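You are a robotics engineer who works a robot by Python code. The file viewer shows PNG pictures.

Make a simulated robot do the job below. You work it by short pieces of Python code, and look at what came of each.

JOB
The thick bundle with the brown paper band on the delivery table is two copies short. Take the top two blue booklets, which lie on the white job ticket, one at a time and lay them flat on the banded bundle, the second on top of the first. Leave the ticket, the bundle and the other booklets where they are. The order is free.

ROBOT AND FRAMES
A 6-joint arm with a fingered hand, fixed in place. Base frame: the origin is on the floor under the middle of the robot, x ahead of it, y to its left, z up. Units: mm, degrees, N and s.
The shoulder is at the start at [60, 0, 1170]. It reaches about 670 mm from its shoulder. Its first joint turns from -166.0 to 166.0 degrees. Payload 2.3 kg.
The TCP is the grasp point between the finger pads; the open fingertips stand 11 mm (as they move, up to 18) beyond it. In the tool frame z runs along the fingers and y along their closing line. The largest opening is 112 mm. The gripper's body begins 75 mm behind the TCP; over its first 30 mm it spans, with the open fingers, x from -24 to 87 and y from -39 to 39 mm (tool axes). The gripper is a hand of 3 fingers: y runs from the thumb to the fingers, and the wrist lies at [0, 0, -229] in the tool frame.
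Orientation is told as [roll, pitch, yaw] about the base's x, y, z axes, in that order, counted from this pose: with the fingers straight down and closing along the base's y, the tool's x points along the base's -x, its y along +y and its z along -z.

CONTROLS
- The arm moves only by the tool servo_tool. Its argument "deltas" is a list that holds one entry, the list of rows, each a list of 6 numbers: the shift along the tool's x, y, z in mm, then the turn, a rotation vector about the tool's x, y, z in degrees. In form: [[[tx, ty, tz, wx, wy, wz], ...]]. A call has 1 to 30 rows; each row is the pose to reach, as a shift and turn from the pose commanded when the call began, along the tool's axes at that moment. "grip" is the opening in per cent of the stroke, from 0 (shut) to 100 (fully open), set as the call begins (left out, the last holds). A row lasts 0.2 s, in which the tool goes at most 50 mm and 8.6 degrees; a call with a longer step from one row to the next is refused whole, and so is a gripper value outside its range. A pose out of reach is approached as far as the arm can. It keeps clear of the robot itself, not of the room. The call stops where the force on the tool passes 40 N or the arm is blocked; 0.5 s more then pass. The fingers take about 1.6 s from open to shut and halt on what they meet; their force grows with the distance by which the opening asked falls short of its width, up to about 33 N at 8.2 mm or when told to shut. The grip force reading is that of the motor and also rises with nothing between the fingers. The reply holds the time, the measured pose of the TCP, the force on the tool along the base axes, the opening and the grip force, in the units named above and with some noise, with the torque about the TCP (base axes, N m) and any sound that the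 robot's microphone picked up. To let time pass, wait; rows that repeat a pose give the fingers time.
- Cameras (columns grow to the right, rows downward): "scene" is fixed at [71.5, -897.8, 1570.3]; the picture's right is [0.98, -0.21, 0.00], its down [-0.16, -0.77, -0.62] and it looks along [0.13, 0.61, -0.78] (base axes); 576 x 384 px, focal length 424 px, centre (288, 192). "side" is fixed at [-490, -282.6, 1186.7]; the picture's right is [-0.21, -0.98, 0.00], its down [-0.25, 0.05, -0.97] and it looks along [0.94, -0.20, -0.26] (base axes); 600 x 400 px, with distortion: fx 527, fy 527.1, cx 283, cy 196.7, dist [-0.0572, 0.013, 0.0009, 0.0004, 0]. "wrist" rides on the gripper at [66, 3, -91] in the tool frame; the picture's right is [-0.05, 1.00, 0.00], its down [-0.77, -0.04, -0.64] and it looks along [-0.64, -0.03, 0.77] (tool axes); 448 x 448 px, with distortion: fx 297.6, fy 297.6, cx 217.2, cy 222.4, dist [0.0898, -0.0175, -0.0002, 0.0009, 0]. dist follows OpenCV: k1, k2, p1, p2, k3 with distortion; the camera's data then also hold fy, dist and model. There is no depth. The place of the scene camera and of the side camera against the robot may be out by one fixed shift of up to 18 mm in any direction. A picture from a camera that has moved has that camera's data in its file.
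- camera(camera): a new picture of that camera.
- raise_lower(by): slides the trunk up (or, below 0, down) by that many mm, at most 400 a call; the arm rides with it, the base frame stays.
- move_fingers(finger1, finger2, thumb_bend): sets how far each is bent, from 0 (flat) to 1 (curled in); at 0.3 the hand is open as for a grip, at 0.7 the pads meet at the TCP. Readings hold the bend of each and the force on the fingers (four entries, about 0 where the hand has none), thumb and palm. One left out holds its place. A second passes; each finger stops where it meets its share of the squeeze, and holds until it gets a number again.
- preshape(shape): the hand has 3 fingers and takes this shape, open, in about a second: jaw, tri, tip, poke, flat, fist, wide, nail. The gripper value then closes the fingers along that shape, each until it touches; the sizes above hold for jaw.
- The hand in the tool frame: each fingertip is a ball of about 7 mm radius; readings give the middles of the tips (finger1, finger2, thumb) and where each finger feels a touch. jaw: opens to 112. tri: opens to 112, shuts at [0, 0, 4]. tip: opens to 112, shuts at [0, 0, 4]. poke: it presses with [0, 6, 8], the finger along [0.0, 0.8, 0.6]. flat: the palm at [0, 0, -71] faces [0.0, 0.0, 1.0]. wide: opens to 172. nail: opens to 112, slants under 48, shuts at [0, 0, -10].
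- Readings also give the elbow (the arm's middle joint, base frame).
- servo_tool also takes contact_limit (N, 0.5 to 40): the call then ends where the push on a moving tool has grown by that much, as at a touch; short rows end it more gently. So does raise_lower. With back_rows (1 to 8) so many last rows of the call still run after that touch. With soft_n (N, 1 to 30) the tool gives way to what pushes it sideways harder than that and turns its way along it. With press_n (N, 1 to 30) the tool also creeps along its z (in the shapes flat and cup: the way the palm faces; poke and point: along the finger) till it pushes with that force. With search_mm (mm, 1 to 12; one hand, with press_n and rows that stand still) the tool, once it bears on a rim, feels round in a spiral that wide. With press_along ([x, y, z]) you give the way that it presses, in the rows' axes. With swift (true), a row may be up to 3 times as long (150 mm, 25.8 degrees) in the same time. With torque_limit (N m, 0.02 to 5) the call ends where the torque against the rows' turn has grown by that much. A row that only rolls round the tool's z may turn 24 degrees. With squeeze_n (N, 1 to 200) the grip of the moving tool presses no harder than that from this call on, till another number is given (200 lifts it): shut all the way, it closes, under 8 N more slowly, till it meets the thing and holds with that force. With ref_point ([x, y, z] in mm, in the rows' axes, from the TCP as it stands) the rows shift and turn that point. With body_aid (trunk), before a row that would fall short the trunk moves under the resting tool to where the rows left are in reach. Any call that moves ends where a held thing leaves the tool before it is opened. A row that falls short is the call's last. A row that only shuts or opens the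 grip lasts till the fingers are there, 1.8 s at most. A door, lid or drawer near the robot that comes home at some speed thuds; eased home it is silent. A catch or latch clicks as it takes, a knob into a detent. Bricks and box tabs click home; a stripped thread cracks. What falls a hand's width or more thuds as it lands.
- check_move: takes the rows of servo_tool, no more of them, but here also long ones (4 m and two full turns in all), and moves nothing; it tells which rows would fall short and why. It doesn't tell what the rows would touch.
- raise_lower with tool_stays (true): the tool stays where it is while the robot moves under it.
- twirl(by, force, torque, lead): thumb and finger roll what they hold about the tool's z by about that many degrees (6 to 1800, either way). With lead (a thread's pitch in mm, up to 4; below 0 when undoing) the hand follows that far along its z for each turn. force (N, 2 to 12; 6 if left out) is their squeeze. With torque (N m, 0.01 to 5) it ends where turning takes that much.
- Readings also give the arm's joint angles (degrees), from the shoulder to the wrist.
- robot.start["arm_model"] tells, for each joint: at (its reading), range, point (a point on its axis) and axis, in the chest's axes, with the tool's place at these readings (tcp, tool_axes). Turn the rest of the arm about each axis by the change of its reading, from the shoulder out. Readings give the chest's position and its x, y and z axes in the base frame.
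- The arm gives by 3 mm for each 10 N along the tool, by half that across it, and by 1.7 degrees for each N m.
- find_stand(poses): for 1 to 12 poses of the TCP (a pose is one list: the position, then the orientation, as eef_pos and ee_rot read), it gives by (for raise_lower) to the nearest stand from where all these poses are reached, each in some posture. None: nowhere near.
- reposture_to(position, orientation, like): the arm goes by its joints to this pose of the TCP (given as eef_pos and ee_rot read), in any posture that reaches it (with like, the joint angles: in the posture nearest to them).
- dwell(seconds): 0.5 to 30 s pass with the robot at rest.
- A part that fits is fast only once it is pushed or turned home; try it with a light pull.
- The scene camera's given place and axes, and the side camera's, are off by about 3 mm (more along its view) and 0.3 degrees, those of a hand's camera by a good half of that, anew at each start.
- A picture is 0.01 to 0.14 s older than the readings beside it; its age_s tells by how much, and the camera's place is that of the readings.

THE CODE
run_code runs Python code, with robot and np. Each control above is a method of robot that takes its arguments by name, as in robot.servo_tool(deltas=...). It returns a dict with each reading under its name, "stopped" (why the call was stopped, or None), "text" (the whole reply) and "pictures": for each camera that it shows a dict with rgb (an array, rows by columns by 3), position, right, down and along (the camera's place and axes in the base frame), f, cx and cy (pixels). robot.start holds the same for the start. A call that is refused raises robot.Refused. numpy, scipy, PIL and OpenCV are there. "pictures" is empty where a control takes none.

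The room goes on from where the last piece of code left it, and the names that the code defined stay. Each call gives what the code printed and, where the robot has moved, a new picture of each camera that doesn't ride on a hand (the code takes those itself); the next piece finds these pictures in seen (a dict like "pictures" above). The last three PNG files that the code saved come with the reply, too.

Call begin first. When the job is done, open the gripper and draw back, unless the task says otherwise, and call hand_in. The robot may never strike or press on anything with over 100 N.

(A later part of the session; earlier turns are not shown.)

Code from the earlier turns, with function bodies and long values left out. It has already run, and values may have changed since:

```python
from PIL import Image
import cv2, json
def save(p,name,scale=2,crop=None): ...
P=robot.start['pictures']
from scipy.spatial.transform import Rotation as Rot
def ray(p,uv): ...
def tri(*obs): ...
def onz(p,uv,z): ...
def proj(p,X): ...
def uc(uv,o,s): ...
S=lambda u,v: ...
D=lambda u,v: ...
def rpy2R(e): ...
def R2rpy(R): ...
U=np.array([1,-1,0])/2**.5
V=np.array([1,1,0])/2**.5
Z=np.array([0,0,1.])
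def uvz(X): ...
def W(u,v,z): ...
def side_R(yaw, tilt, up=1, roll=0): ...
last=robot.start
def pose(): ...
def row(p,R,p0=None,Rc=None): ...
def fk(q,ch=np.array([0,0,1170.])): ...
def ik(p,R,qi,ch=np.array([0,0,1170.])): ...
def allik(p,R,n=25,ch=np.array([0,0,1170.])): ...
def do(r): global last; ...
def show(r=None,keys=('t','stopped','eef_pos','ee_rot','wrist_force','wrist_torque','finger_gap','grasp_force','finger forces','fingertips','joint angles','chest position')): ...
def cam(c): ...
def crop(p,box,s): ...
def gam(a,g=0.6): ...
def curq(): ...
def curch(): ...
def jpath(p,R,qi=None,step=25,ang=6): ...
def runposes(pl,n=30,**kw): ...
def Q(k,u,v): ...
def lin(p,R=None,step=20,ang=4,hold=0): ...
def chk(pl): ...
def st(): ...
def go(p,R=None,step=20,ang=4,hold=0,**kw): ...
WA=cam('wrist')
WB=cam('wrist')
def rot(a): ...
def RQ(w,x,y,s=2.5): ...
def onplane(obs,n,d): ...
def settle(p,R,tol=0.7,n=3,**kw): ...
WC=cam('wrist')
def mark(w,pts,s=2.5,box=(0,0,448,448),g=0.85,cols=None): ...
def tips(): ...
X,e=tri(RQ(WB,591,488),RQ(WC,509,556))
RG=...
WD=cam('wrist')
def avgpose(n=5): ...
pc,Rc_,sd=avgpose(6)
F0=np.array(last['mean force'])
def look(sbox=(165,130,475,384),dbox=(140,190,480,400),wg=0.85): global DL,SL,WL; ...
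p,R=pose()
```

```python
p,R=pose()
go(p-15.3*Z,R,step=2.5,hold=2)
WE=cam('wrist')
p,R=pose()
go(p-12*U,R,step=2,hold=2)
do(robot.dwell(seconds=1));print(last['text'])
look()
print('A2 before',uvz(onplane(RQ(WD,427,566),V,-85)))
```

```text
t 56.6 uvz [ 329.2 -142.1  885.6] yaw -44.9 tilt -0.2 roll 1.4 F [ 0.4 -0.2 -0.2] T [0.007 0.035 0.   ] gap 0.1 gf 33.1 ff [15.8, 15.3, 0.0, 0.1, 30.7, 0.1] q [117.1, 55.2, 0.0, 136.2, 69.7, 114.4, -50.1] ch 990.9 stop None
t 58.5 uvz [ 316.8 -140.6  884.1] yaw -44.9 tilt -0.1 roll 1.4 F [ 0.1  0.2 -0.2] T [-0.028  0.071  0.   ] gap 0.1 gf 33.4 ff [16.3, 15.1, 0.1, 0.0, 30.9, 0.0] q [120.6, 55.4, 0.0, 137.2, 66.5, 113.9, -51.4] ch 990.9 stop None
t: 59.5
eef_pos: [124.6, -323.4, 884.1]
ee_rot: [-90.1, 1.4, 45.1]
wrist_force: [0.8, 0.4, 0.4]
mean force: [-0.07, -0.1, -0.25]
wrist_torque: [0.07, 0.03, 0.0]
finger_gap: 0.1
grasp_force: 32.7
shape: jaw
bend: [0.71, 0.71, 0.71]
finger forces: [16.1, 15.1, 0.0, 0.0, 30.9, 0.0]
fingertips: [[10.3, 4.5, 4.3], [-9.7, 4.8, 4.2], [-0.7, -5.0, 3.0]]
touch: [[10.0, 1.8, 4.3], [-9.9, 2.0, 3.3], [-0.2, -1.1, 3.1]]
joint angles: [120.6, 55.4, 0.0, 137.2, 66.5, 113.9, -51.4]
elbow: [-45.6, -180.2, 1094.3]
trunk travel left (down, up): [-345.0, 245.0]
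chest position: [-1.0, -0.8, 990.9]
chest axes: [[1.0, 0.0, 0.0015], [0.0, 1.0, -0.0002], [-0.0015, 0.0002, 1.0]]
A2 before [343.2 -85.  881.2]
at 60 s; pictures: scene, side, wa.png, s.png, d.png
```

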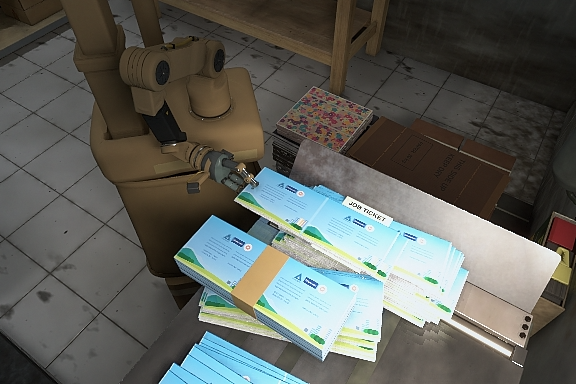

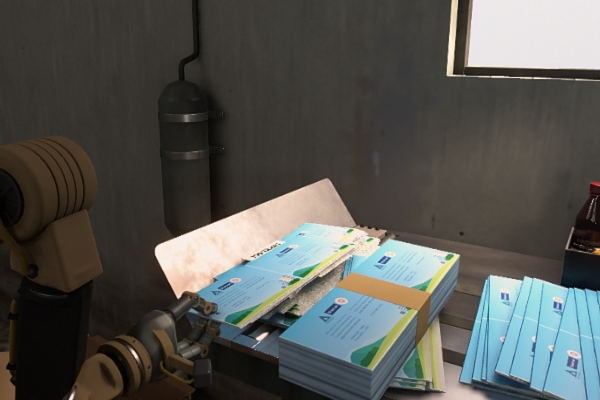

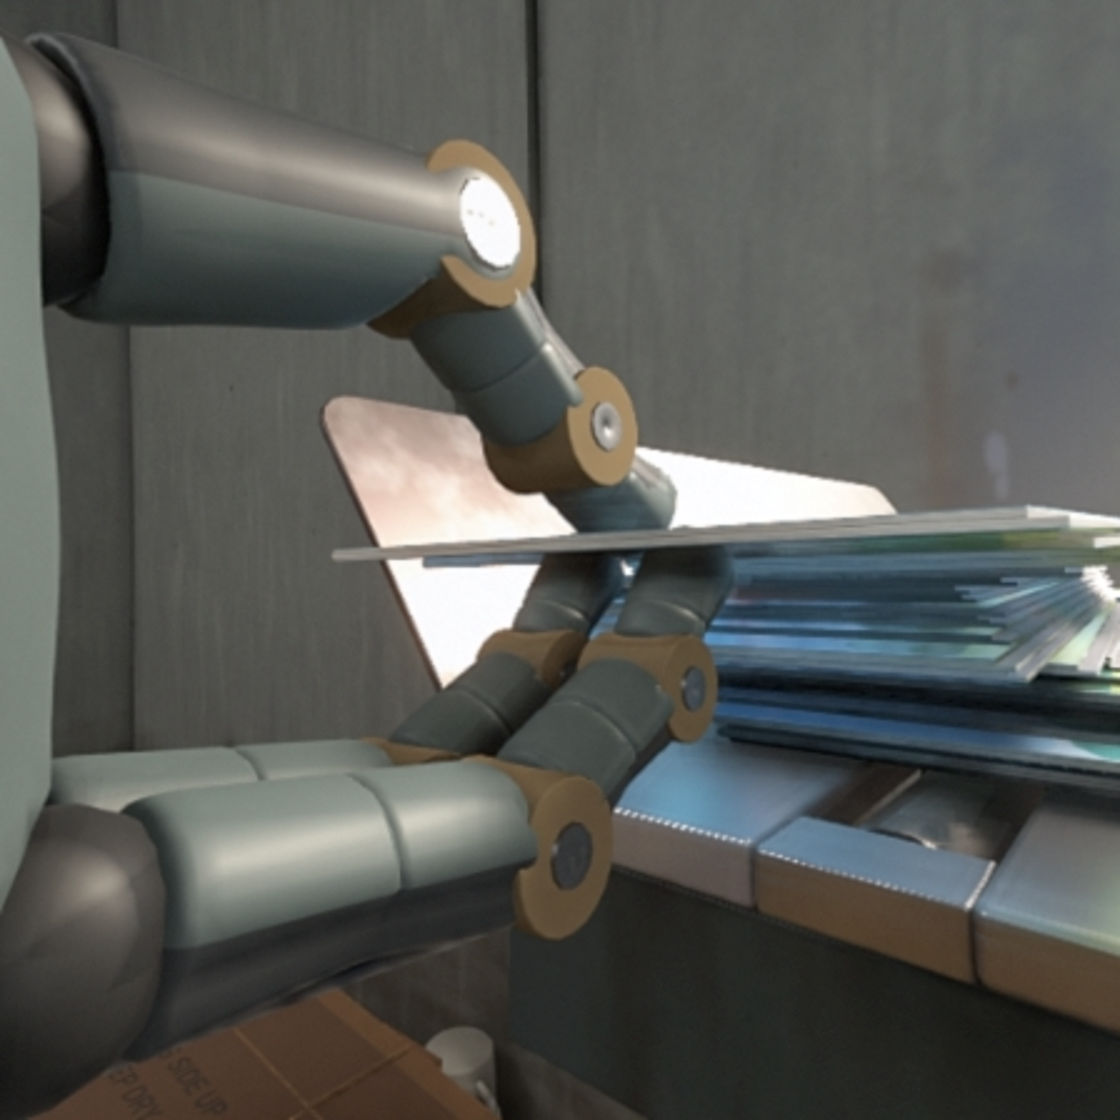

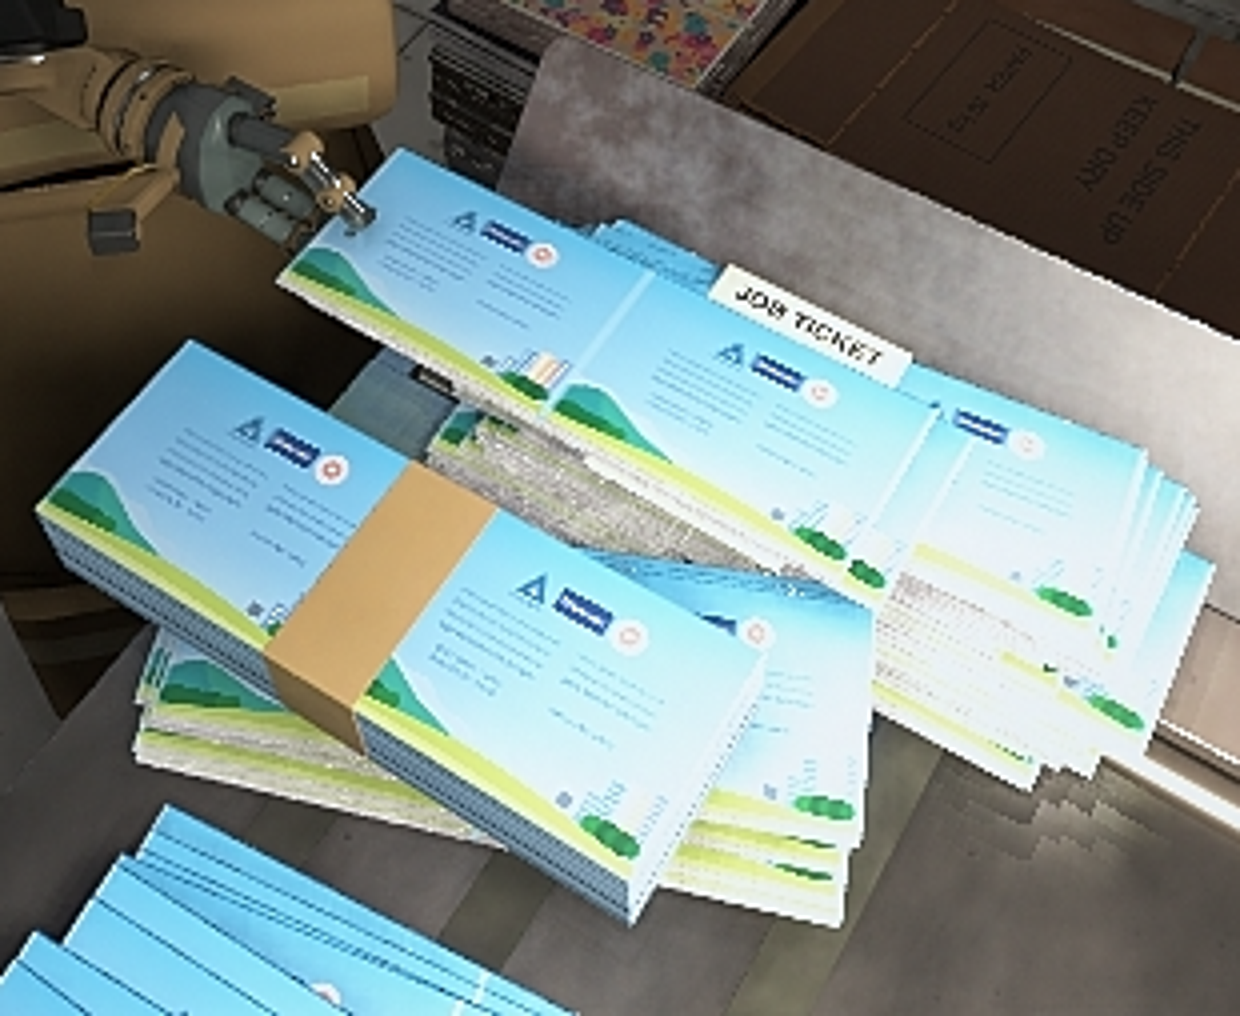

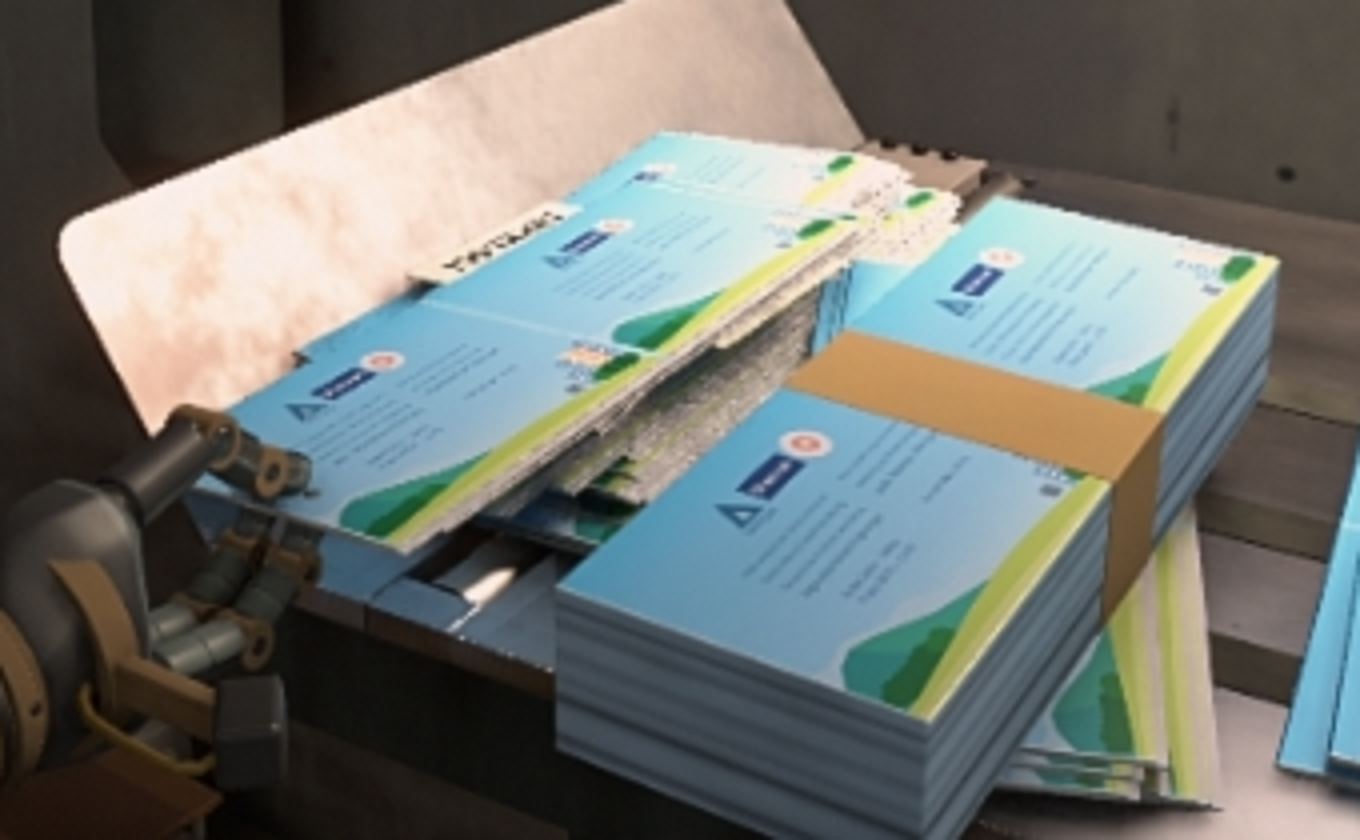

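```python
def gray(p): return cv2.cvtColor(np.asarray(p['rgb']).astype(np.uint8),cv2.COLOR_RGB2GRAY).astype(np.float32)
def shift(pa,pb,c,h=9,sr=22):
    a=gray(pa);b=gray(pb);x,y=int(round(c[0])),int(round(c[1]));k=5
    T=cv2.resize(a[y-h:y+h+1,x-h:x+h+1],None,fx=k,fy=k,interpolation=cv2.INTER_CUBIC)
    x0=max(0,x-h-sr);y0=max(0,y-h-sr)
    I=cv2.resize(b[y0:y+h+1+sr,x0:x+h+1+sr],None,fx=k,fy=k,interpolation=cv2.INTER_CUBIC)
    m=cv2.matchTemplate(I,T,cv2.TM_CCOEFF_NORMED);_,sc,_,l=cv2.minMaxLoc(m)
    return np.array([x0+l[0]/k-(x-h),y0+l[1]/k-(y-h)]),sc
feats={'bund_logo1':(S(335,455),890),'bund_logo2':(S(625,620),900),'ticket':(S(830,328),869),'pile_bush':(S(1090,605),866),'under_bush':(S(850,812),845),'under_hill':(S(225,690),830),'pile_low':(S(1140,715),830)}
def drift(pic,sr=12):
    out={}
    for n,((pp,c),z) in feats.items():
        d,sc=shift(P['scene'],pic,c,sr=sr)
        out[n]=(uvz(onz(pp,np.array(c)+d,z)-onz(pp,c,z))[:2].tolist(),round(sc,2))
    return out
print(drift(SL))
r=robot.camera(camera='scene');print(r['text']);s2=r['pictures']['scene'];print(drift(s2))
d=np.abs(gray(s2)-gray(P['scene']))
Image.fromarray(np.clip(d*3,0,255).astype(np.uint8)).resize((1440,960)).save('diff.png')
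```

```text
{'bund_logo1': ([-5.4, -1.5], 0.94), 'bund_logo2': ([-5.0, -1.1], 0.96), 'ticket': ([-1.4, 2.7], 0.91), 'pile_bush': ([-2.4, 0.3], 0.97), 'under_bush': ([-3.8, 0.0], 0.91), 'under_hill': ([-3.8, -1.1], 0.93), 'pile_low': ([-2.2, 0.5], 0.95)}
taken
{'bund_logo1': ([-5.4, -1.5], 0.94), 'bund_logo2': ([-5.0, -1.1], 0.96), 'ticket': ([-1.4, 2.7], 0.91), 'pile_bush': ([-2.4, 0.3], 0.97), 'under_bush': ([-3.8, 0.0], 0.91), 'under_hill': ([-3.8, -1.1], 0.93), 'pile_low': ([-2.2, 0.5], 0.95)}
at 60 s; pictures: diff.png
```

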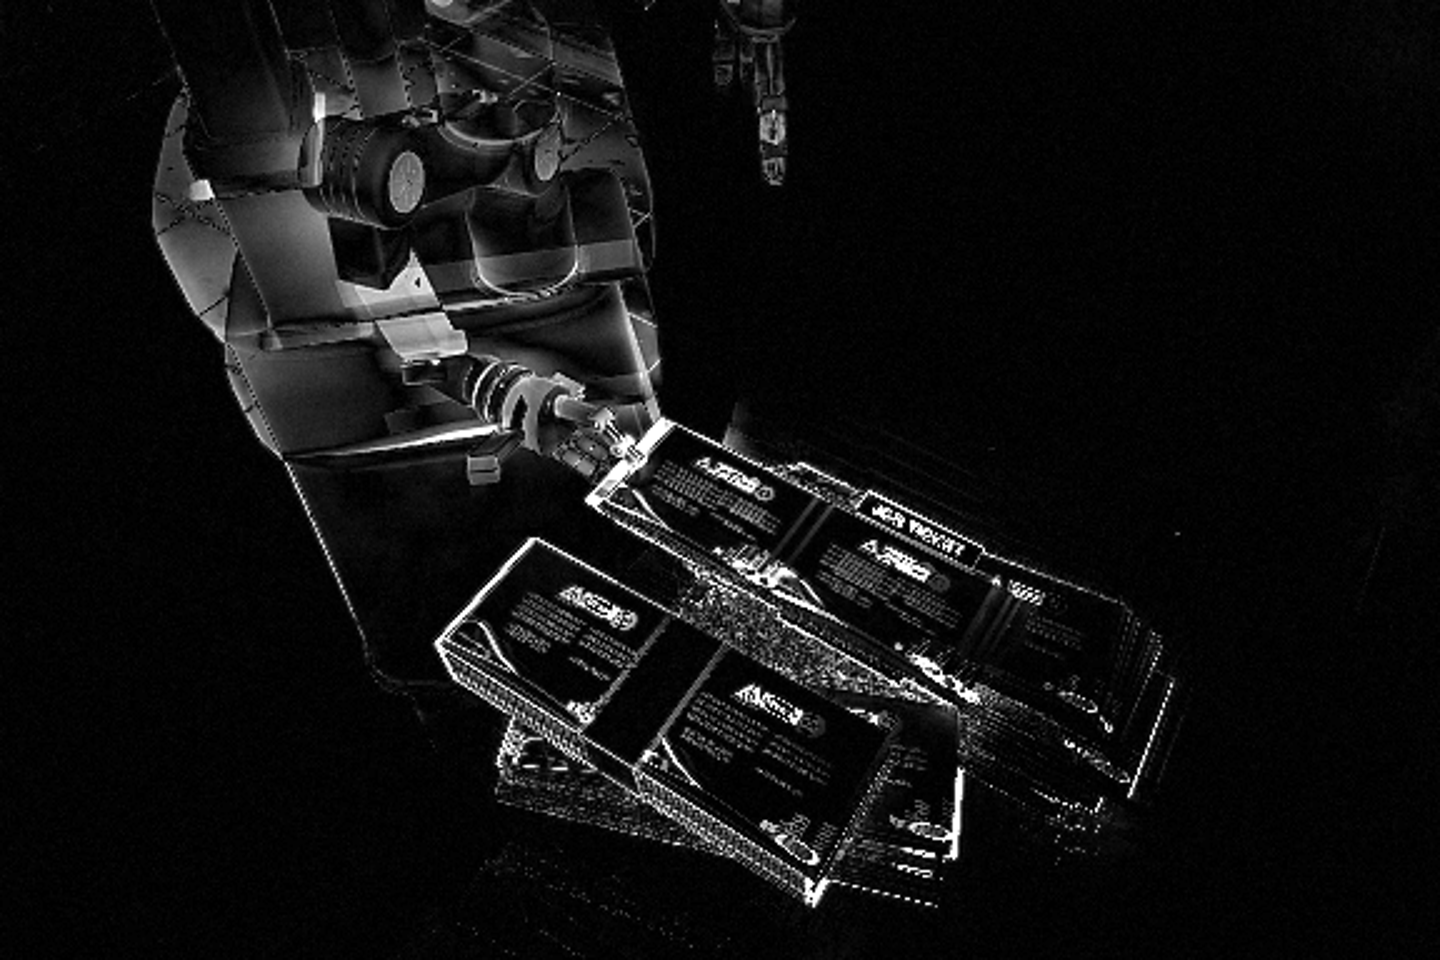

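```python
def hand_R(yaw,tilt,xup):
    R=side_R(yaw,tilt,-1,roll=xup)
    if R[2,0]*xup<0: R=side_R(yaw,tilt,-1,roll=-xup)
    return R
RP=hand_R(-45,-3.5,-1.4)
way=[(W(312,-141,945),hand_R(-45,-2,1.4)),(W(305,-200,945),RP),(W(295,-255,945),RP),(W(282,-310,935),RP),(W(280,-310,897),RP),(W(255,-310,895),RP),(W(245,-310,912),RP)]
print(robot.check_move(deltas=[[row(*w) for w in way]])['text'])
for w in way:
    print(uvz(w[0]),robot.find_stand(poses=[list(map(float,list(w[0])+list(R2rpy(w[1]))))])['text'],ik(w[0],w[1],curq(),curch())[0].round(0))
print(robot.find_stand(poses=[list(map(float,list(w[0])+list(R2rpy(w[1])))) for w in way+[(W(325,-141,882),RG),(W(300,-141,882),RG)]])['text'])
```

```text
every row is in reach
fingertips at the last pose, as now bent (base frame): [[-50.0, -403.0, 908.0], [-36.0, -389.0, 909.0], [-44.0, -395.0, 918.0]]
[ 312. -141.  945.] by: 0.0 [123.  39. 144.  65. 113. -42.]
[ 305. -200.  945.] by: 0.0 [127.  44. 127.  61. 113. -26.]
[ 295. -255.  945.] by: 0.0 [130.  49. 110.  59. 112. -14.]
[ 282. -310.  935.] by: -100.0 [133.  59.  88.  57. 112.  -3.]
[ 280. -310.  897.] by: -100.0 [134.  67.  84.  56. 113.  -6.]
[ 255. -310.  895.] by: -100.0 [138.  67.  83.  51. 116.  -8.]
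[ 245. -310.  912.] by: -100.0 [139.  64.  85.  49. 117.  -7.]
by: -100.0
at 60 s; pictures: scene, side
```

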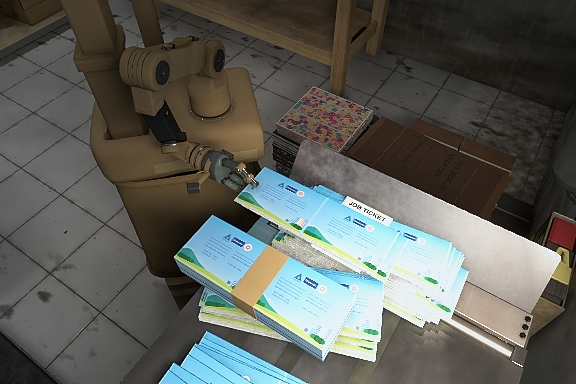

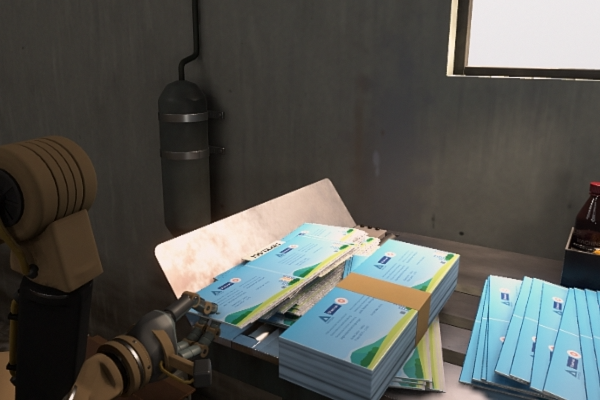

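```python
do(robot.servo_tool(deltas=[[[0]*6,[0,0,-4.5,0,0,0]]],grip=12));st()
WF=cam('wrist')
do(robot.servo_tool(deltas=[[[0]*6,[0,-4,0,0,0,0],[0,-8,0,0,0,0],[0,-12,0,0,0,0]]],grip=0));st()
print(last['text'])
look();print(drift(SL))
Image.fromarray(np.vstack([rot(gam(crop(w,(170,0,280,448),3),.85)) for w in (WF,WL)])).save('wa.png')
```

```text
t 61.1 uvz [ 311.9 -139.8  884.7] yaw -44.9 tilt -0.2 roll 1.4 F [-0.2  1.3 -0.2] T [0.021 0.021 0.01 ] gap 14.1 gf 0.1 ff [0.1, 0.0, 0.0, 0.0, 0.0, 0.0] q [121.9, 55.5, 0.0, 137.6, 65.2, 113.8, -51.8] ch 990.9 stop None
t 62.7 uvz [ 313.1 -140.1  897.9] yaw -44.9 tilt -0.1 roll 1.4 F [-0.  -0.1 -1. ] T [ 0.     0.042 -0.01 ] gap 0.2 gf 32.8 ff [15.8, 15.7, 0.0, 0.0, 30.9, 0.1] q [121.8, 51.5, 0.0, 139.2, 65.9, 112.9, -49.1] ch 990.9 stop None
t: 62.7
eef_pos: [122.3, -320.5, 897.9]
ee_rot: [-90.1, 1.4, 45.1]
wrist_force: [-0.1, -0.1, -1.0]
wrist_torque: [0.03, 0.03, -0.01]
finger_gap: 0.2
grasp_force: 32.8
shape: jaw
bend: [0.71, 0.71, 0.72]
finger forces: [15.8, 15.7, 0.0, 0.0, 30.9, 0.1]
fingertips: [[10.0, 5.7, 4.4], [-9.9, 5.1, 2.4], [0.2, -4.2, 2.7]]
touch: [[10.6, 0.8, 3.8], [-9.7, 1.8, 3.1], [0.2, -1.1, 2.6]]
joint angles: [121.8, 51.5, 0.0, 139.2, 65.9, 112.9, -49.1]
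elbow: [-43.2, -168.6, 1110.3]
joints allow a turn about the tool's z of: [220.0, -120.0]
trunk travel left (down, up): [-345.0, 245.0]
chest position: [-1.0, -0.7, 990.9]
chest axes: [[1.0, 0.0, 0.0015], [0.0, 1.0, -0.0003], [-0.0015, 0.0003, 1.0]]
{'bund_logo1': ([-6.1, -1.8], 0.94), 'bund_logo2': ([-5.5, -0.8], 0.97), 'ticket': ([-1.6, 3.1], 0.79), 'pile_bush': ([-2.4, 0.3], 0.97), 'under_bush': ([-4.6, -0.1], 0.85), 'under_hill': ([-4.7, -1.3], 0.92), 'pile_low': ([-2.2, 0.5], 0.97)}
at 63 s; pictures: scene, side, s.png, d.png, wa.png
```

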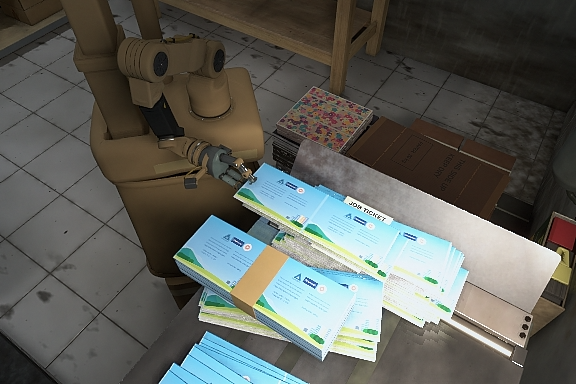

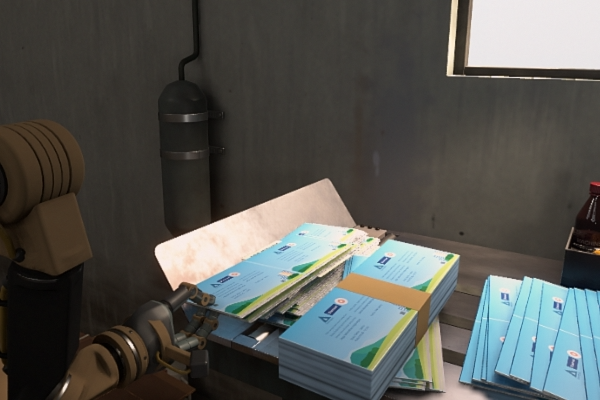

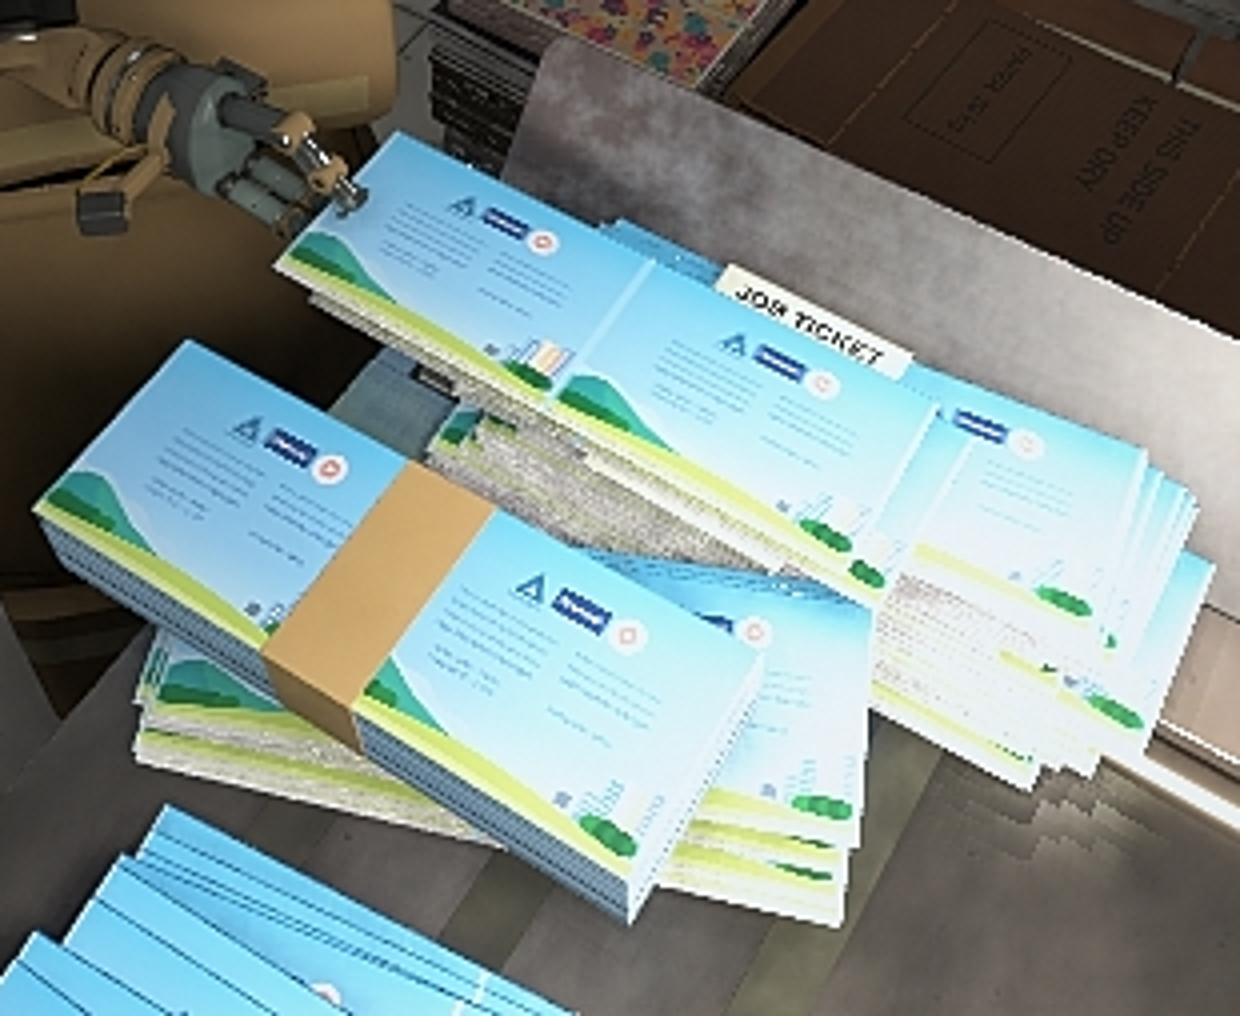

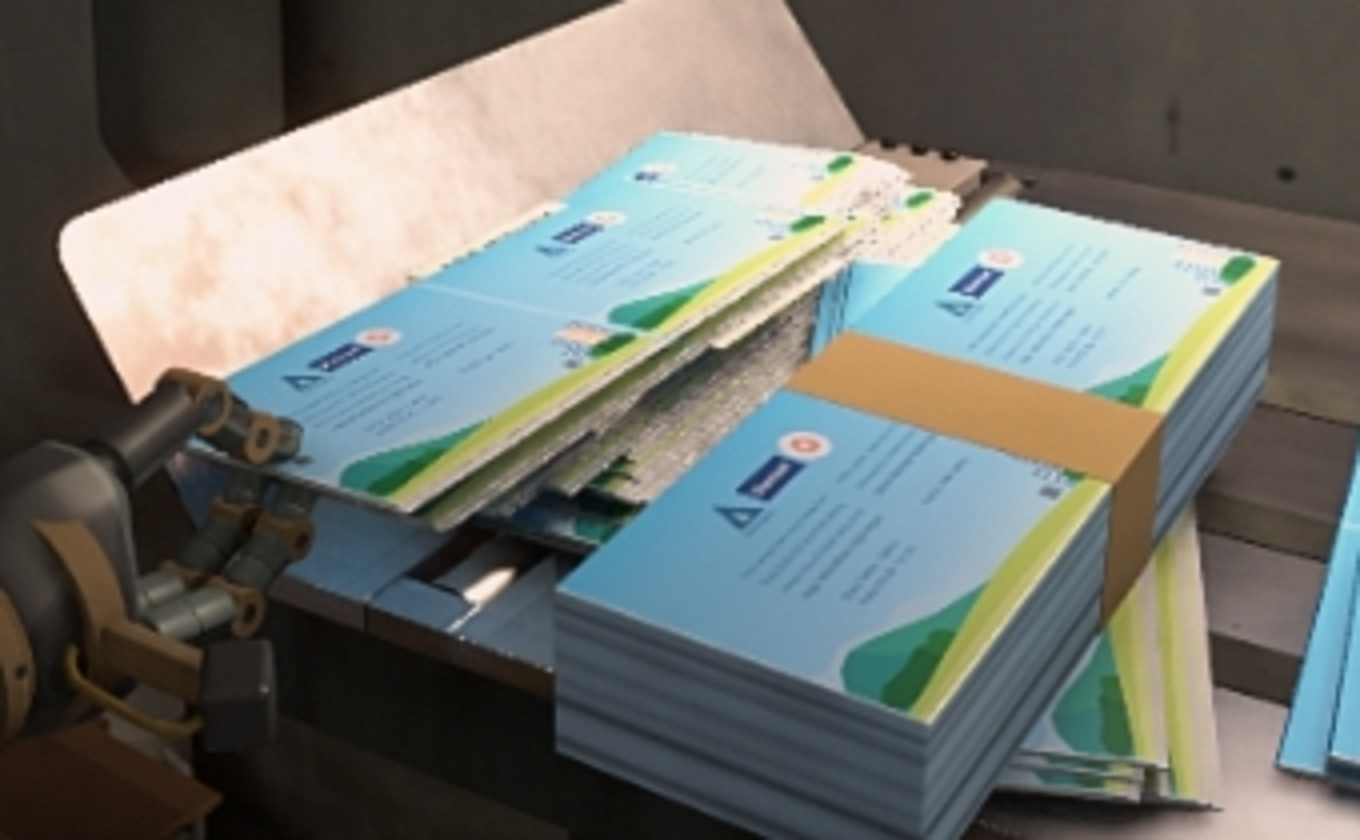

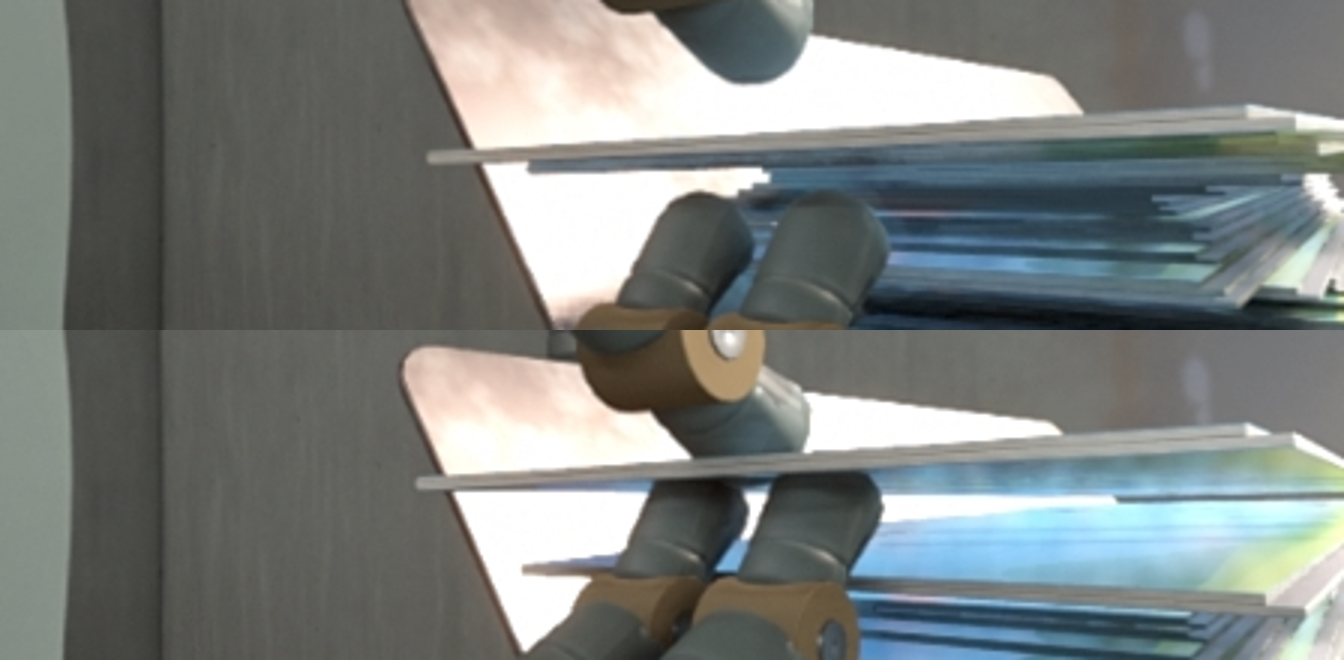

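```python
go(W(312,-145,945),hand_R(-45,-3.5,1.4),step=10)
look();print(drift(SL))
```

```text
t 64.1 uvz [ 311.8 -144.5  944.5] yaw -44.9 tilt -3.2 roll 1.5 F [-0.8  0.1 -0.8] T [ 0.028  0.057 -0.02 ] gap 0.2 gf 33.0 ff [15.7, 15.7, 0.1, 0.0, 31.1, 0.0] q [122.2, 41.0, 0.0, 142.0, 64.5, 114.9, -42.6] ch 990.9 stop None
{'bund_logo1': ([-6.1, -1.8], 0.94), 'bund_logo2': ([-5.8, -1.1], 0.96), 'ticket': ([13.6, 27.6], 0.64), 'pile_bush': ([-2.4, 0.3], 0.97), 'under_bush': ([-6.1, -0.1], 0.87), 'under_hill': ([-4.9, -1.4], 0.93), 'pile_low': ([-2.2, 0.5], 0.97)}
at 64 s; pictures: scene, side, wa.png, s.png, d.png
```

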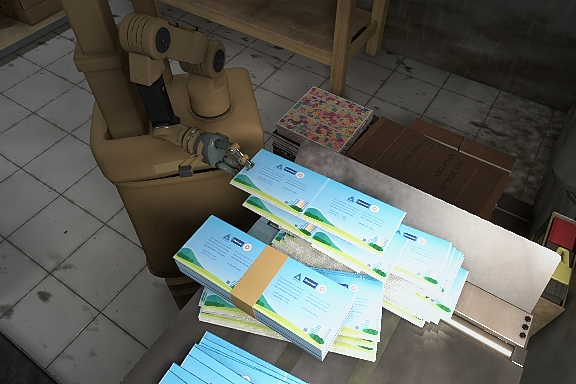

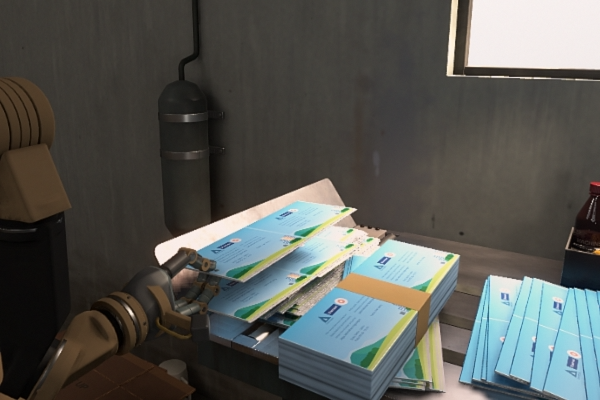

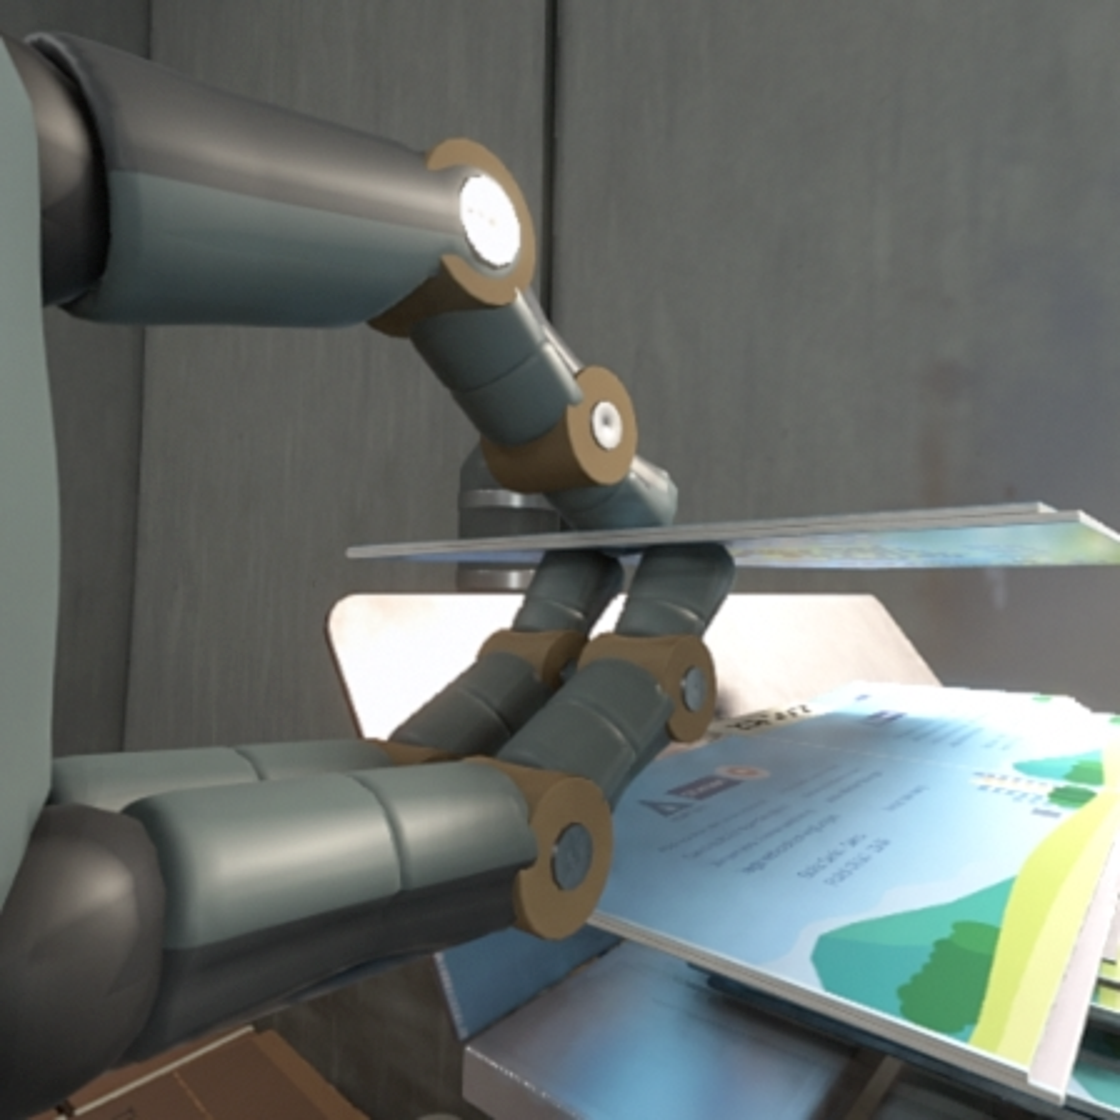

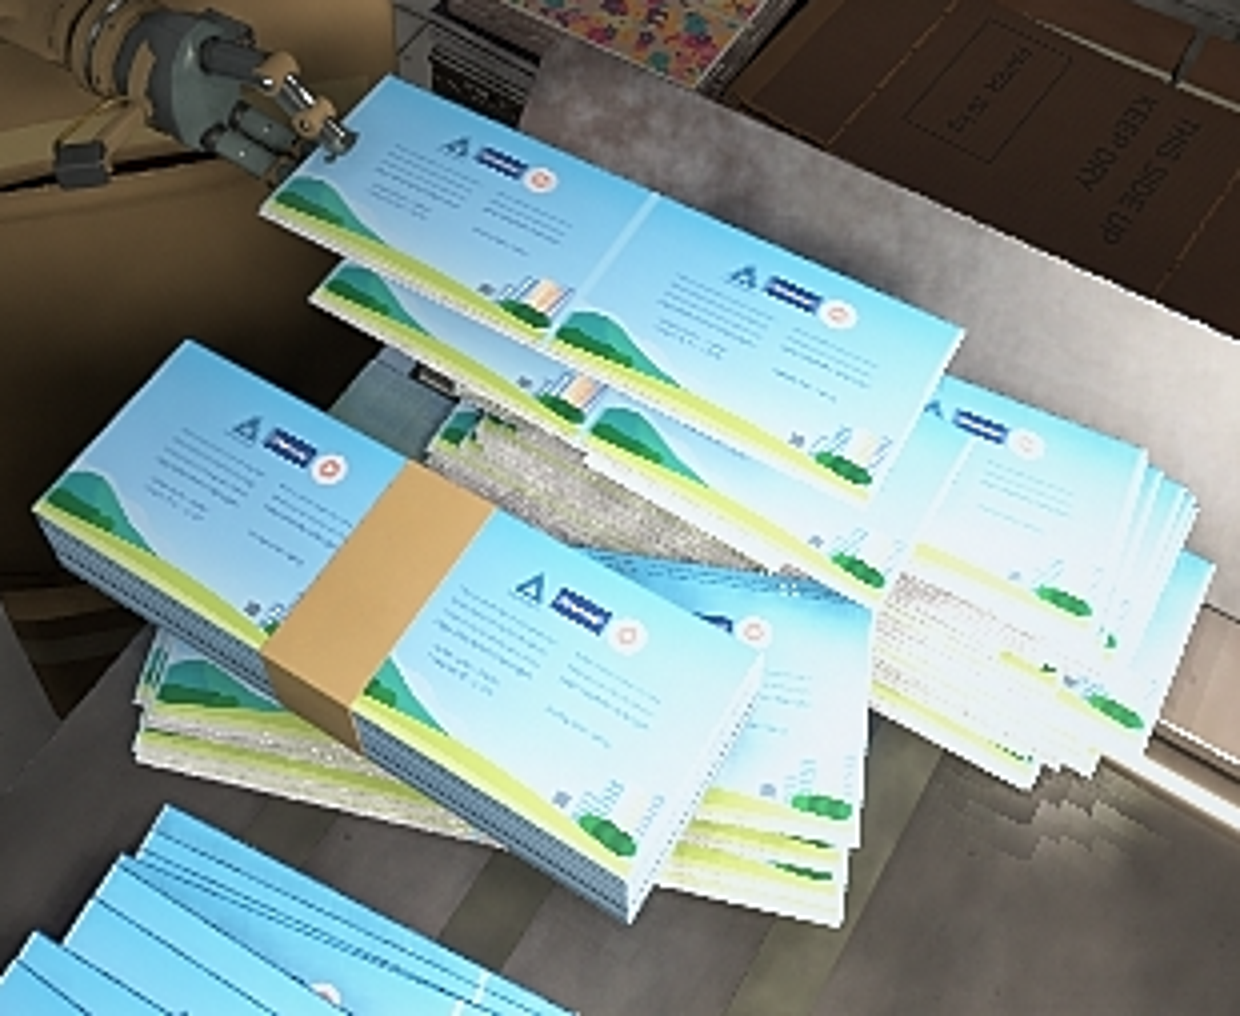

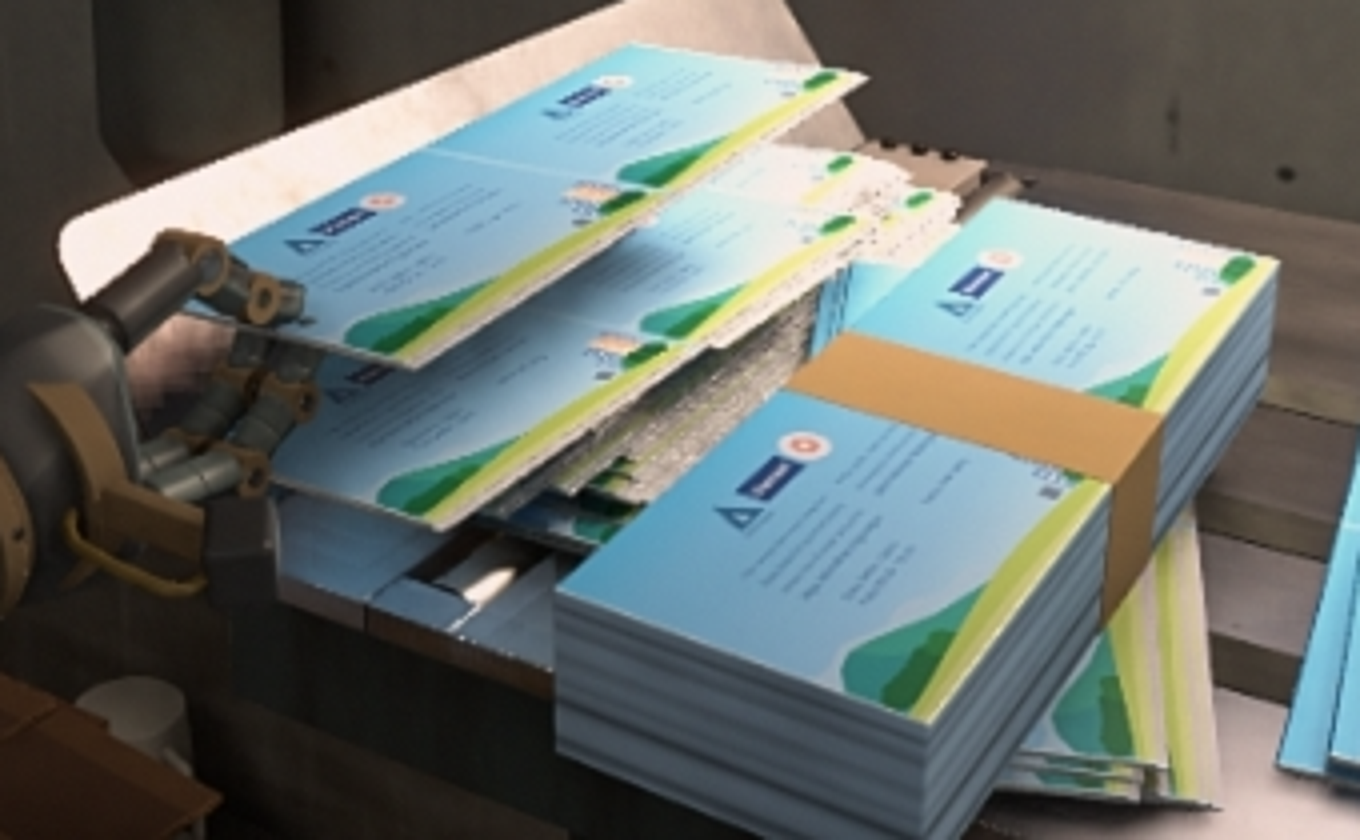

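```python
def T2(a,b,so=(165,130),do_=(140,190),s=4):
    X,e=tri((SL,uc(a,so,s)),(DL,uc(b,do_,s)));return uvz(X),e
for n,a,b in [('B',(259,211),(413,368)),('C',(965,329),(632,43)),('D',(866,507),(869,76)),('logo1',(540,180),(387,202)),('logo2',(838,314),(617,81)),
 ('E',(188,339),(555,589)),('F',(33,509),(928,721)),('G',(629,880),(1279,259)),('H',(762,655),(999,198)),('bl1',(328,468),(805,445)),('bl2',(627,635),(1001,259)),('B2',(308,298),(440,530))]:
    print(n,T2(a,b))
print('A',uvz(onz(SL,uc((391,74),(165,130),4),931)))
```

```text
B (array([ 300. , -203.2,  934. ]), [0.5, 0.5])
C (array([617.4, -84.4, 939.6]), [1.2, 1.2])
D (array([ 620.2, -196.5,  942.1]), [0.4, 0.4])
logo1 (array([ 405. , -112.5,  935.6]), [0.5, 0.5])
logo2 (array([ 565. , -108.8,  939.3]), [0.8, 0.8])
E (array([ 291.4, -257.7,  883.9]), [0.5, 0.5])
F (array([ 291.6, -370.2,  881.3]), [0.7, 0.7])
G (array([ 610.2, -371.6,  901.1]), [1.2, 1.2])
H (array([ 610. , -260.6,  903.7]), [1.4, 1.4])
bl1 (array([ 396.7, -282.1,  890.7]), [0.7, 0.7])
bl2 (array([ 557.1, -282.6,  900. ]), [1.0, 1.0])
B2 (array([ 319.3, -197.6,  871.5]), [0.8, 0.8])
A [298.8 -90.3 931. ]
at 64 s; pictures: none, as the robot has not moved
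```

```python
def path(way,step=20,ang=3):
    p0,Rc=pose();pl=[]
    for w in way:
        p,R=w[0],w[1];s=w[2] if len(w)>2 else step
        rv=Rot.from_matrix(Rc.T@R).as_rotvec()
        n=max(1,int(np.ceil(max(np.linalg.norm(p-p0)/s,np.degrees(np.linalg.norm(rv))/ang))))
        pl+=[(p0+(p-p0)*k/n,Rc@Rot.from_rotvec(rv*k/n).as_matrix()) for k in range(1,n+1)]
        p0,Rc=p,R
    return pl
def gow(way,**kw):
    pl=path(way);t=chk(pl)
    if 'every row' not in t: print('NOT RUN',t);return
    runposes(pl,**kw);st()
RP=hand_R(-46.4,-5.0,-1.3)
gow([(W(309,-155,946),hand_R(-45.2,-3.8,1),11),(W(283,-295,940),RP,21),(W(280,-311.7,930),RP,12),(W(280,-311.7,908),RP,11)])
look(sbox=(130,150,440,384));print(drift(SL))
```

```text
t 67.0 uvz [ 280.7 -313.8  907.3] yaw -46.6 tilt -4.9 roll -1.6 F [-0.8  0.7 -0.5] T [ 0.042  0.    -0.04 ] gap 0.2 gf 33.3 ff [15.8, 15.8, 0.0, 0.0, 31.4, 0.1] q [133.1, 65.7, 0.0, 85.7, 58.2, 113.3, -7.2] ch 990.9 stop None
{'bund_logo1': ([-30.0, 2.1], 0.6), 'bund_logo2': ([-25.5, 1.9], 0.66), 'ticket': ([-1.4, 2.7], 0.87), 'pile_bush': ([-2.4, 0.3], 0.97), 'under_bush': ([-6.1, -0.1], 0.87), 'under_hill': ([-4.9, -1.4], 0.93), 'pile_low': ([-2.2, 0.5], 0.97)}
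at 67 s; pictures: scene, side, wa.png, s.png, d.png
```

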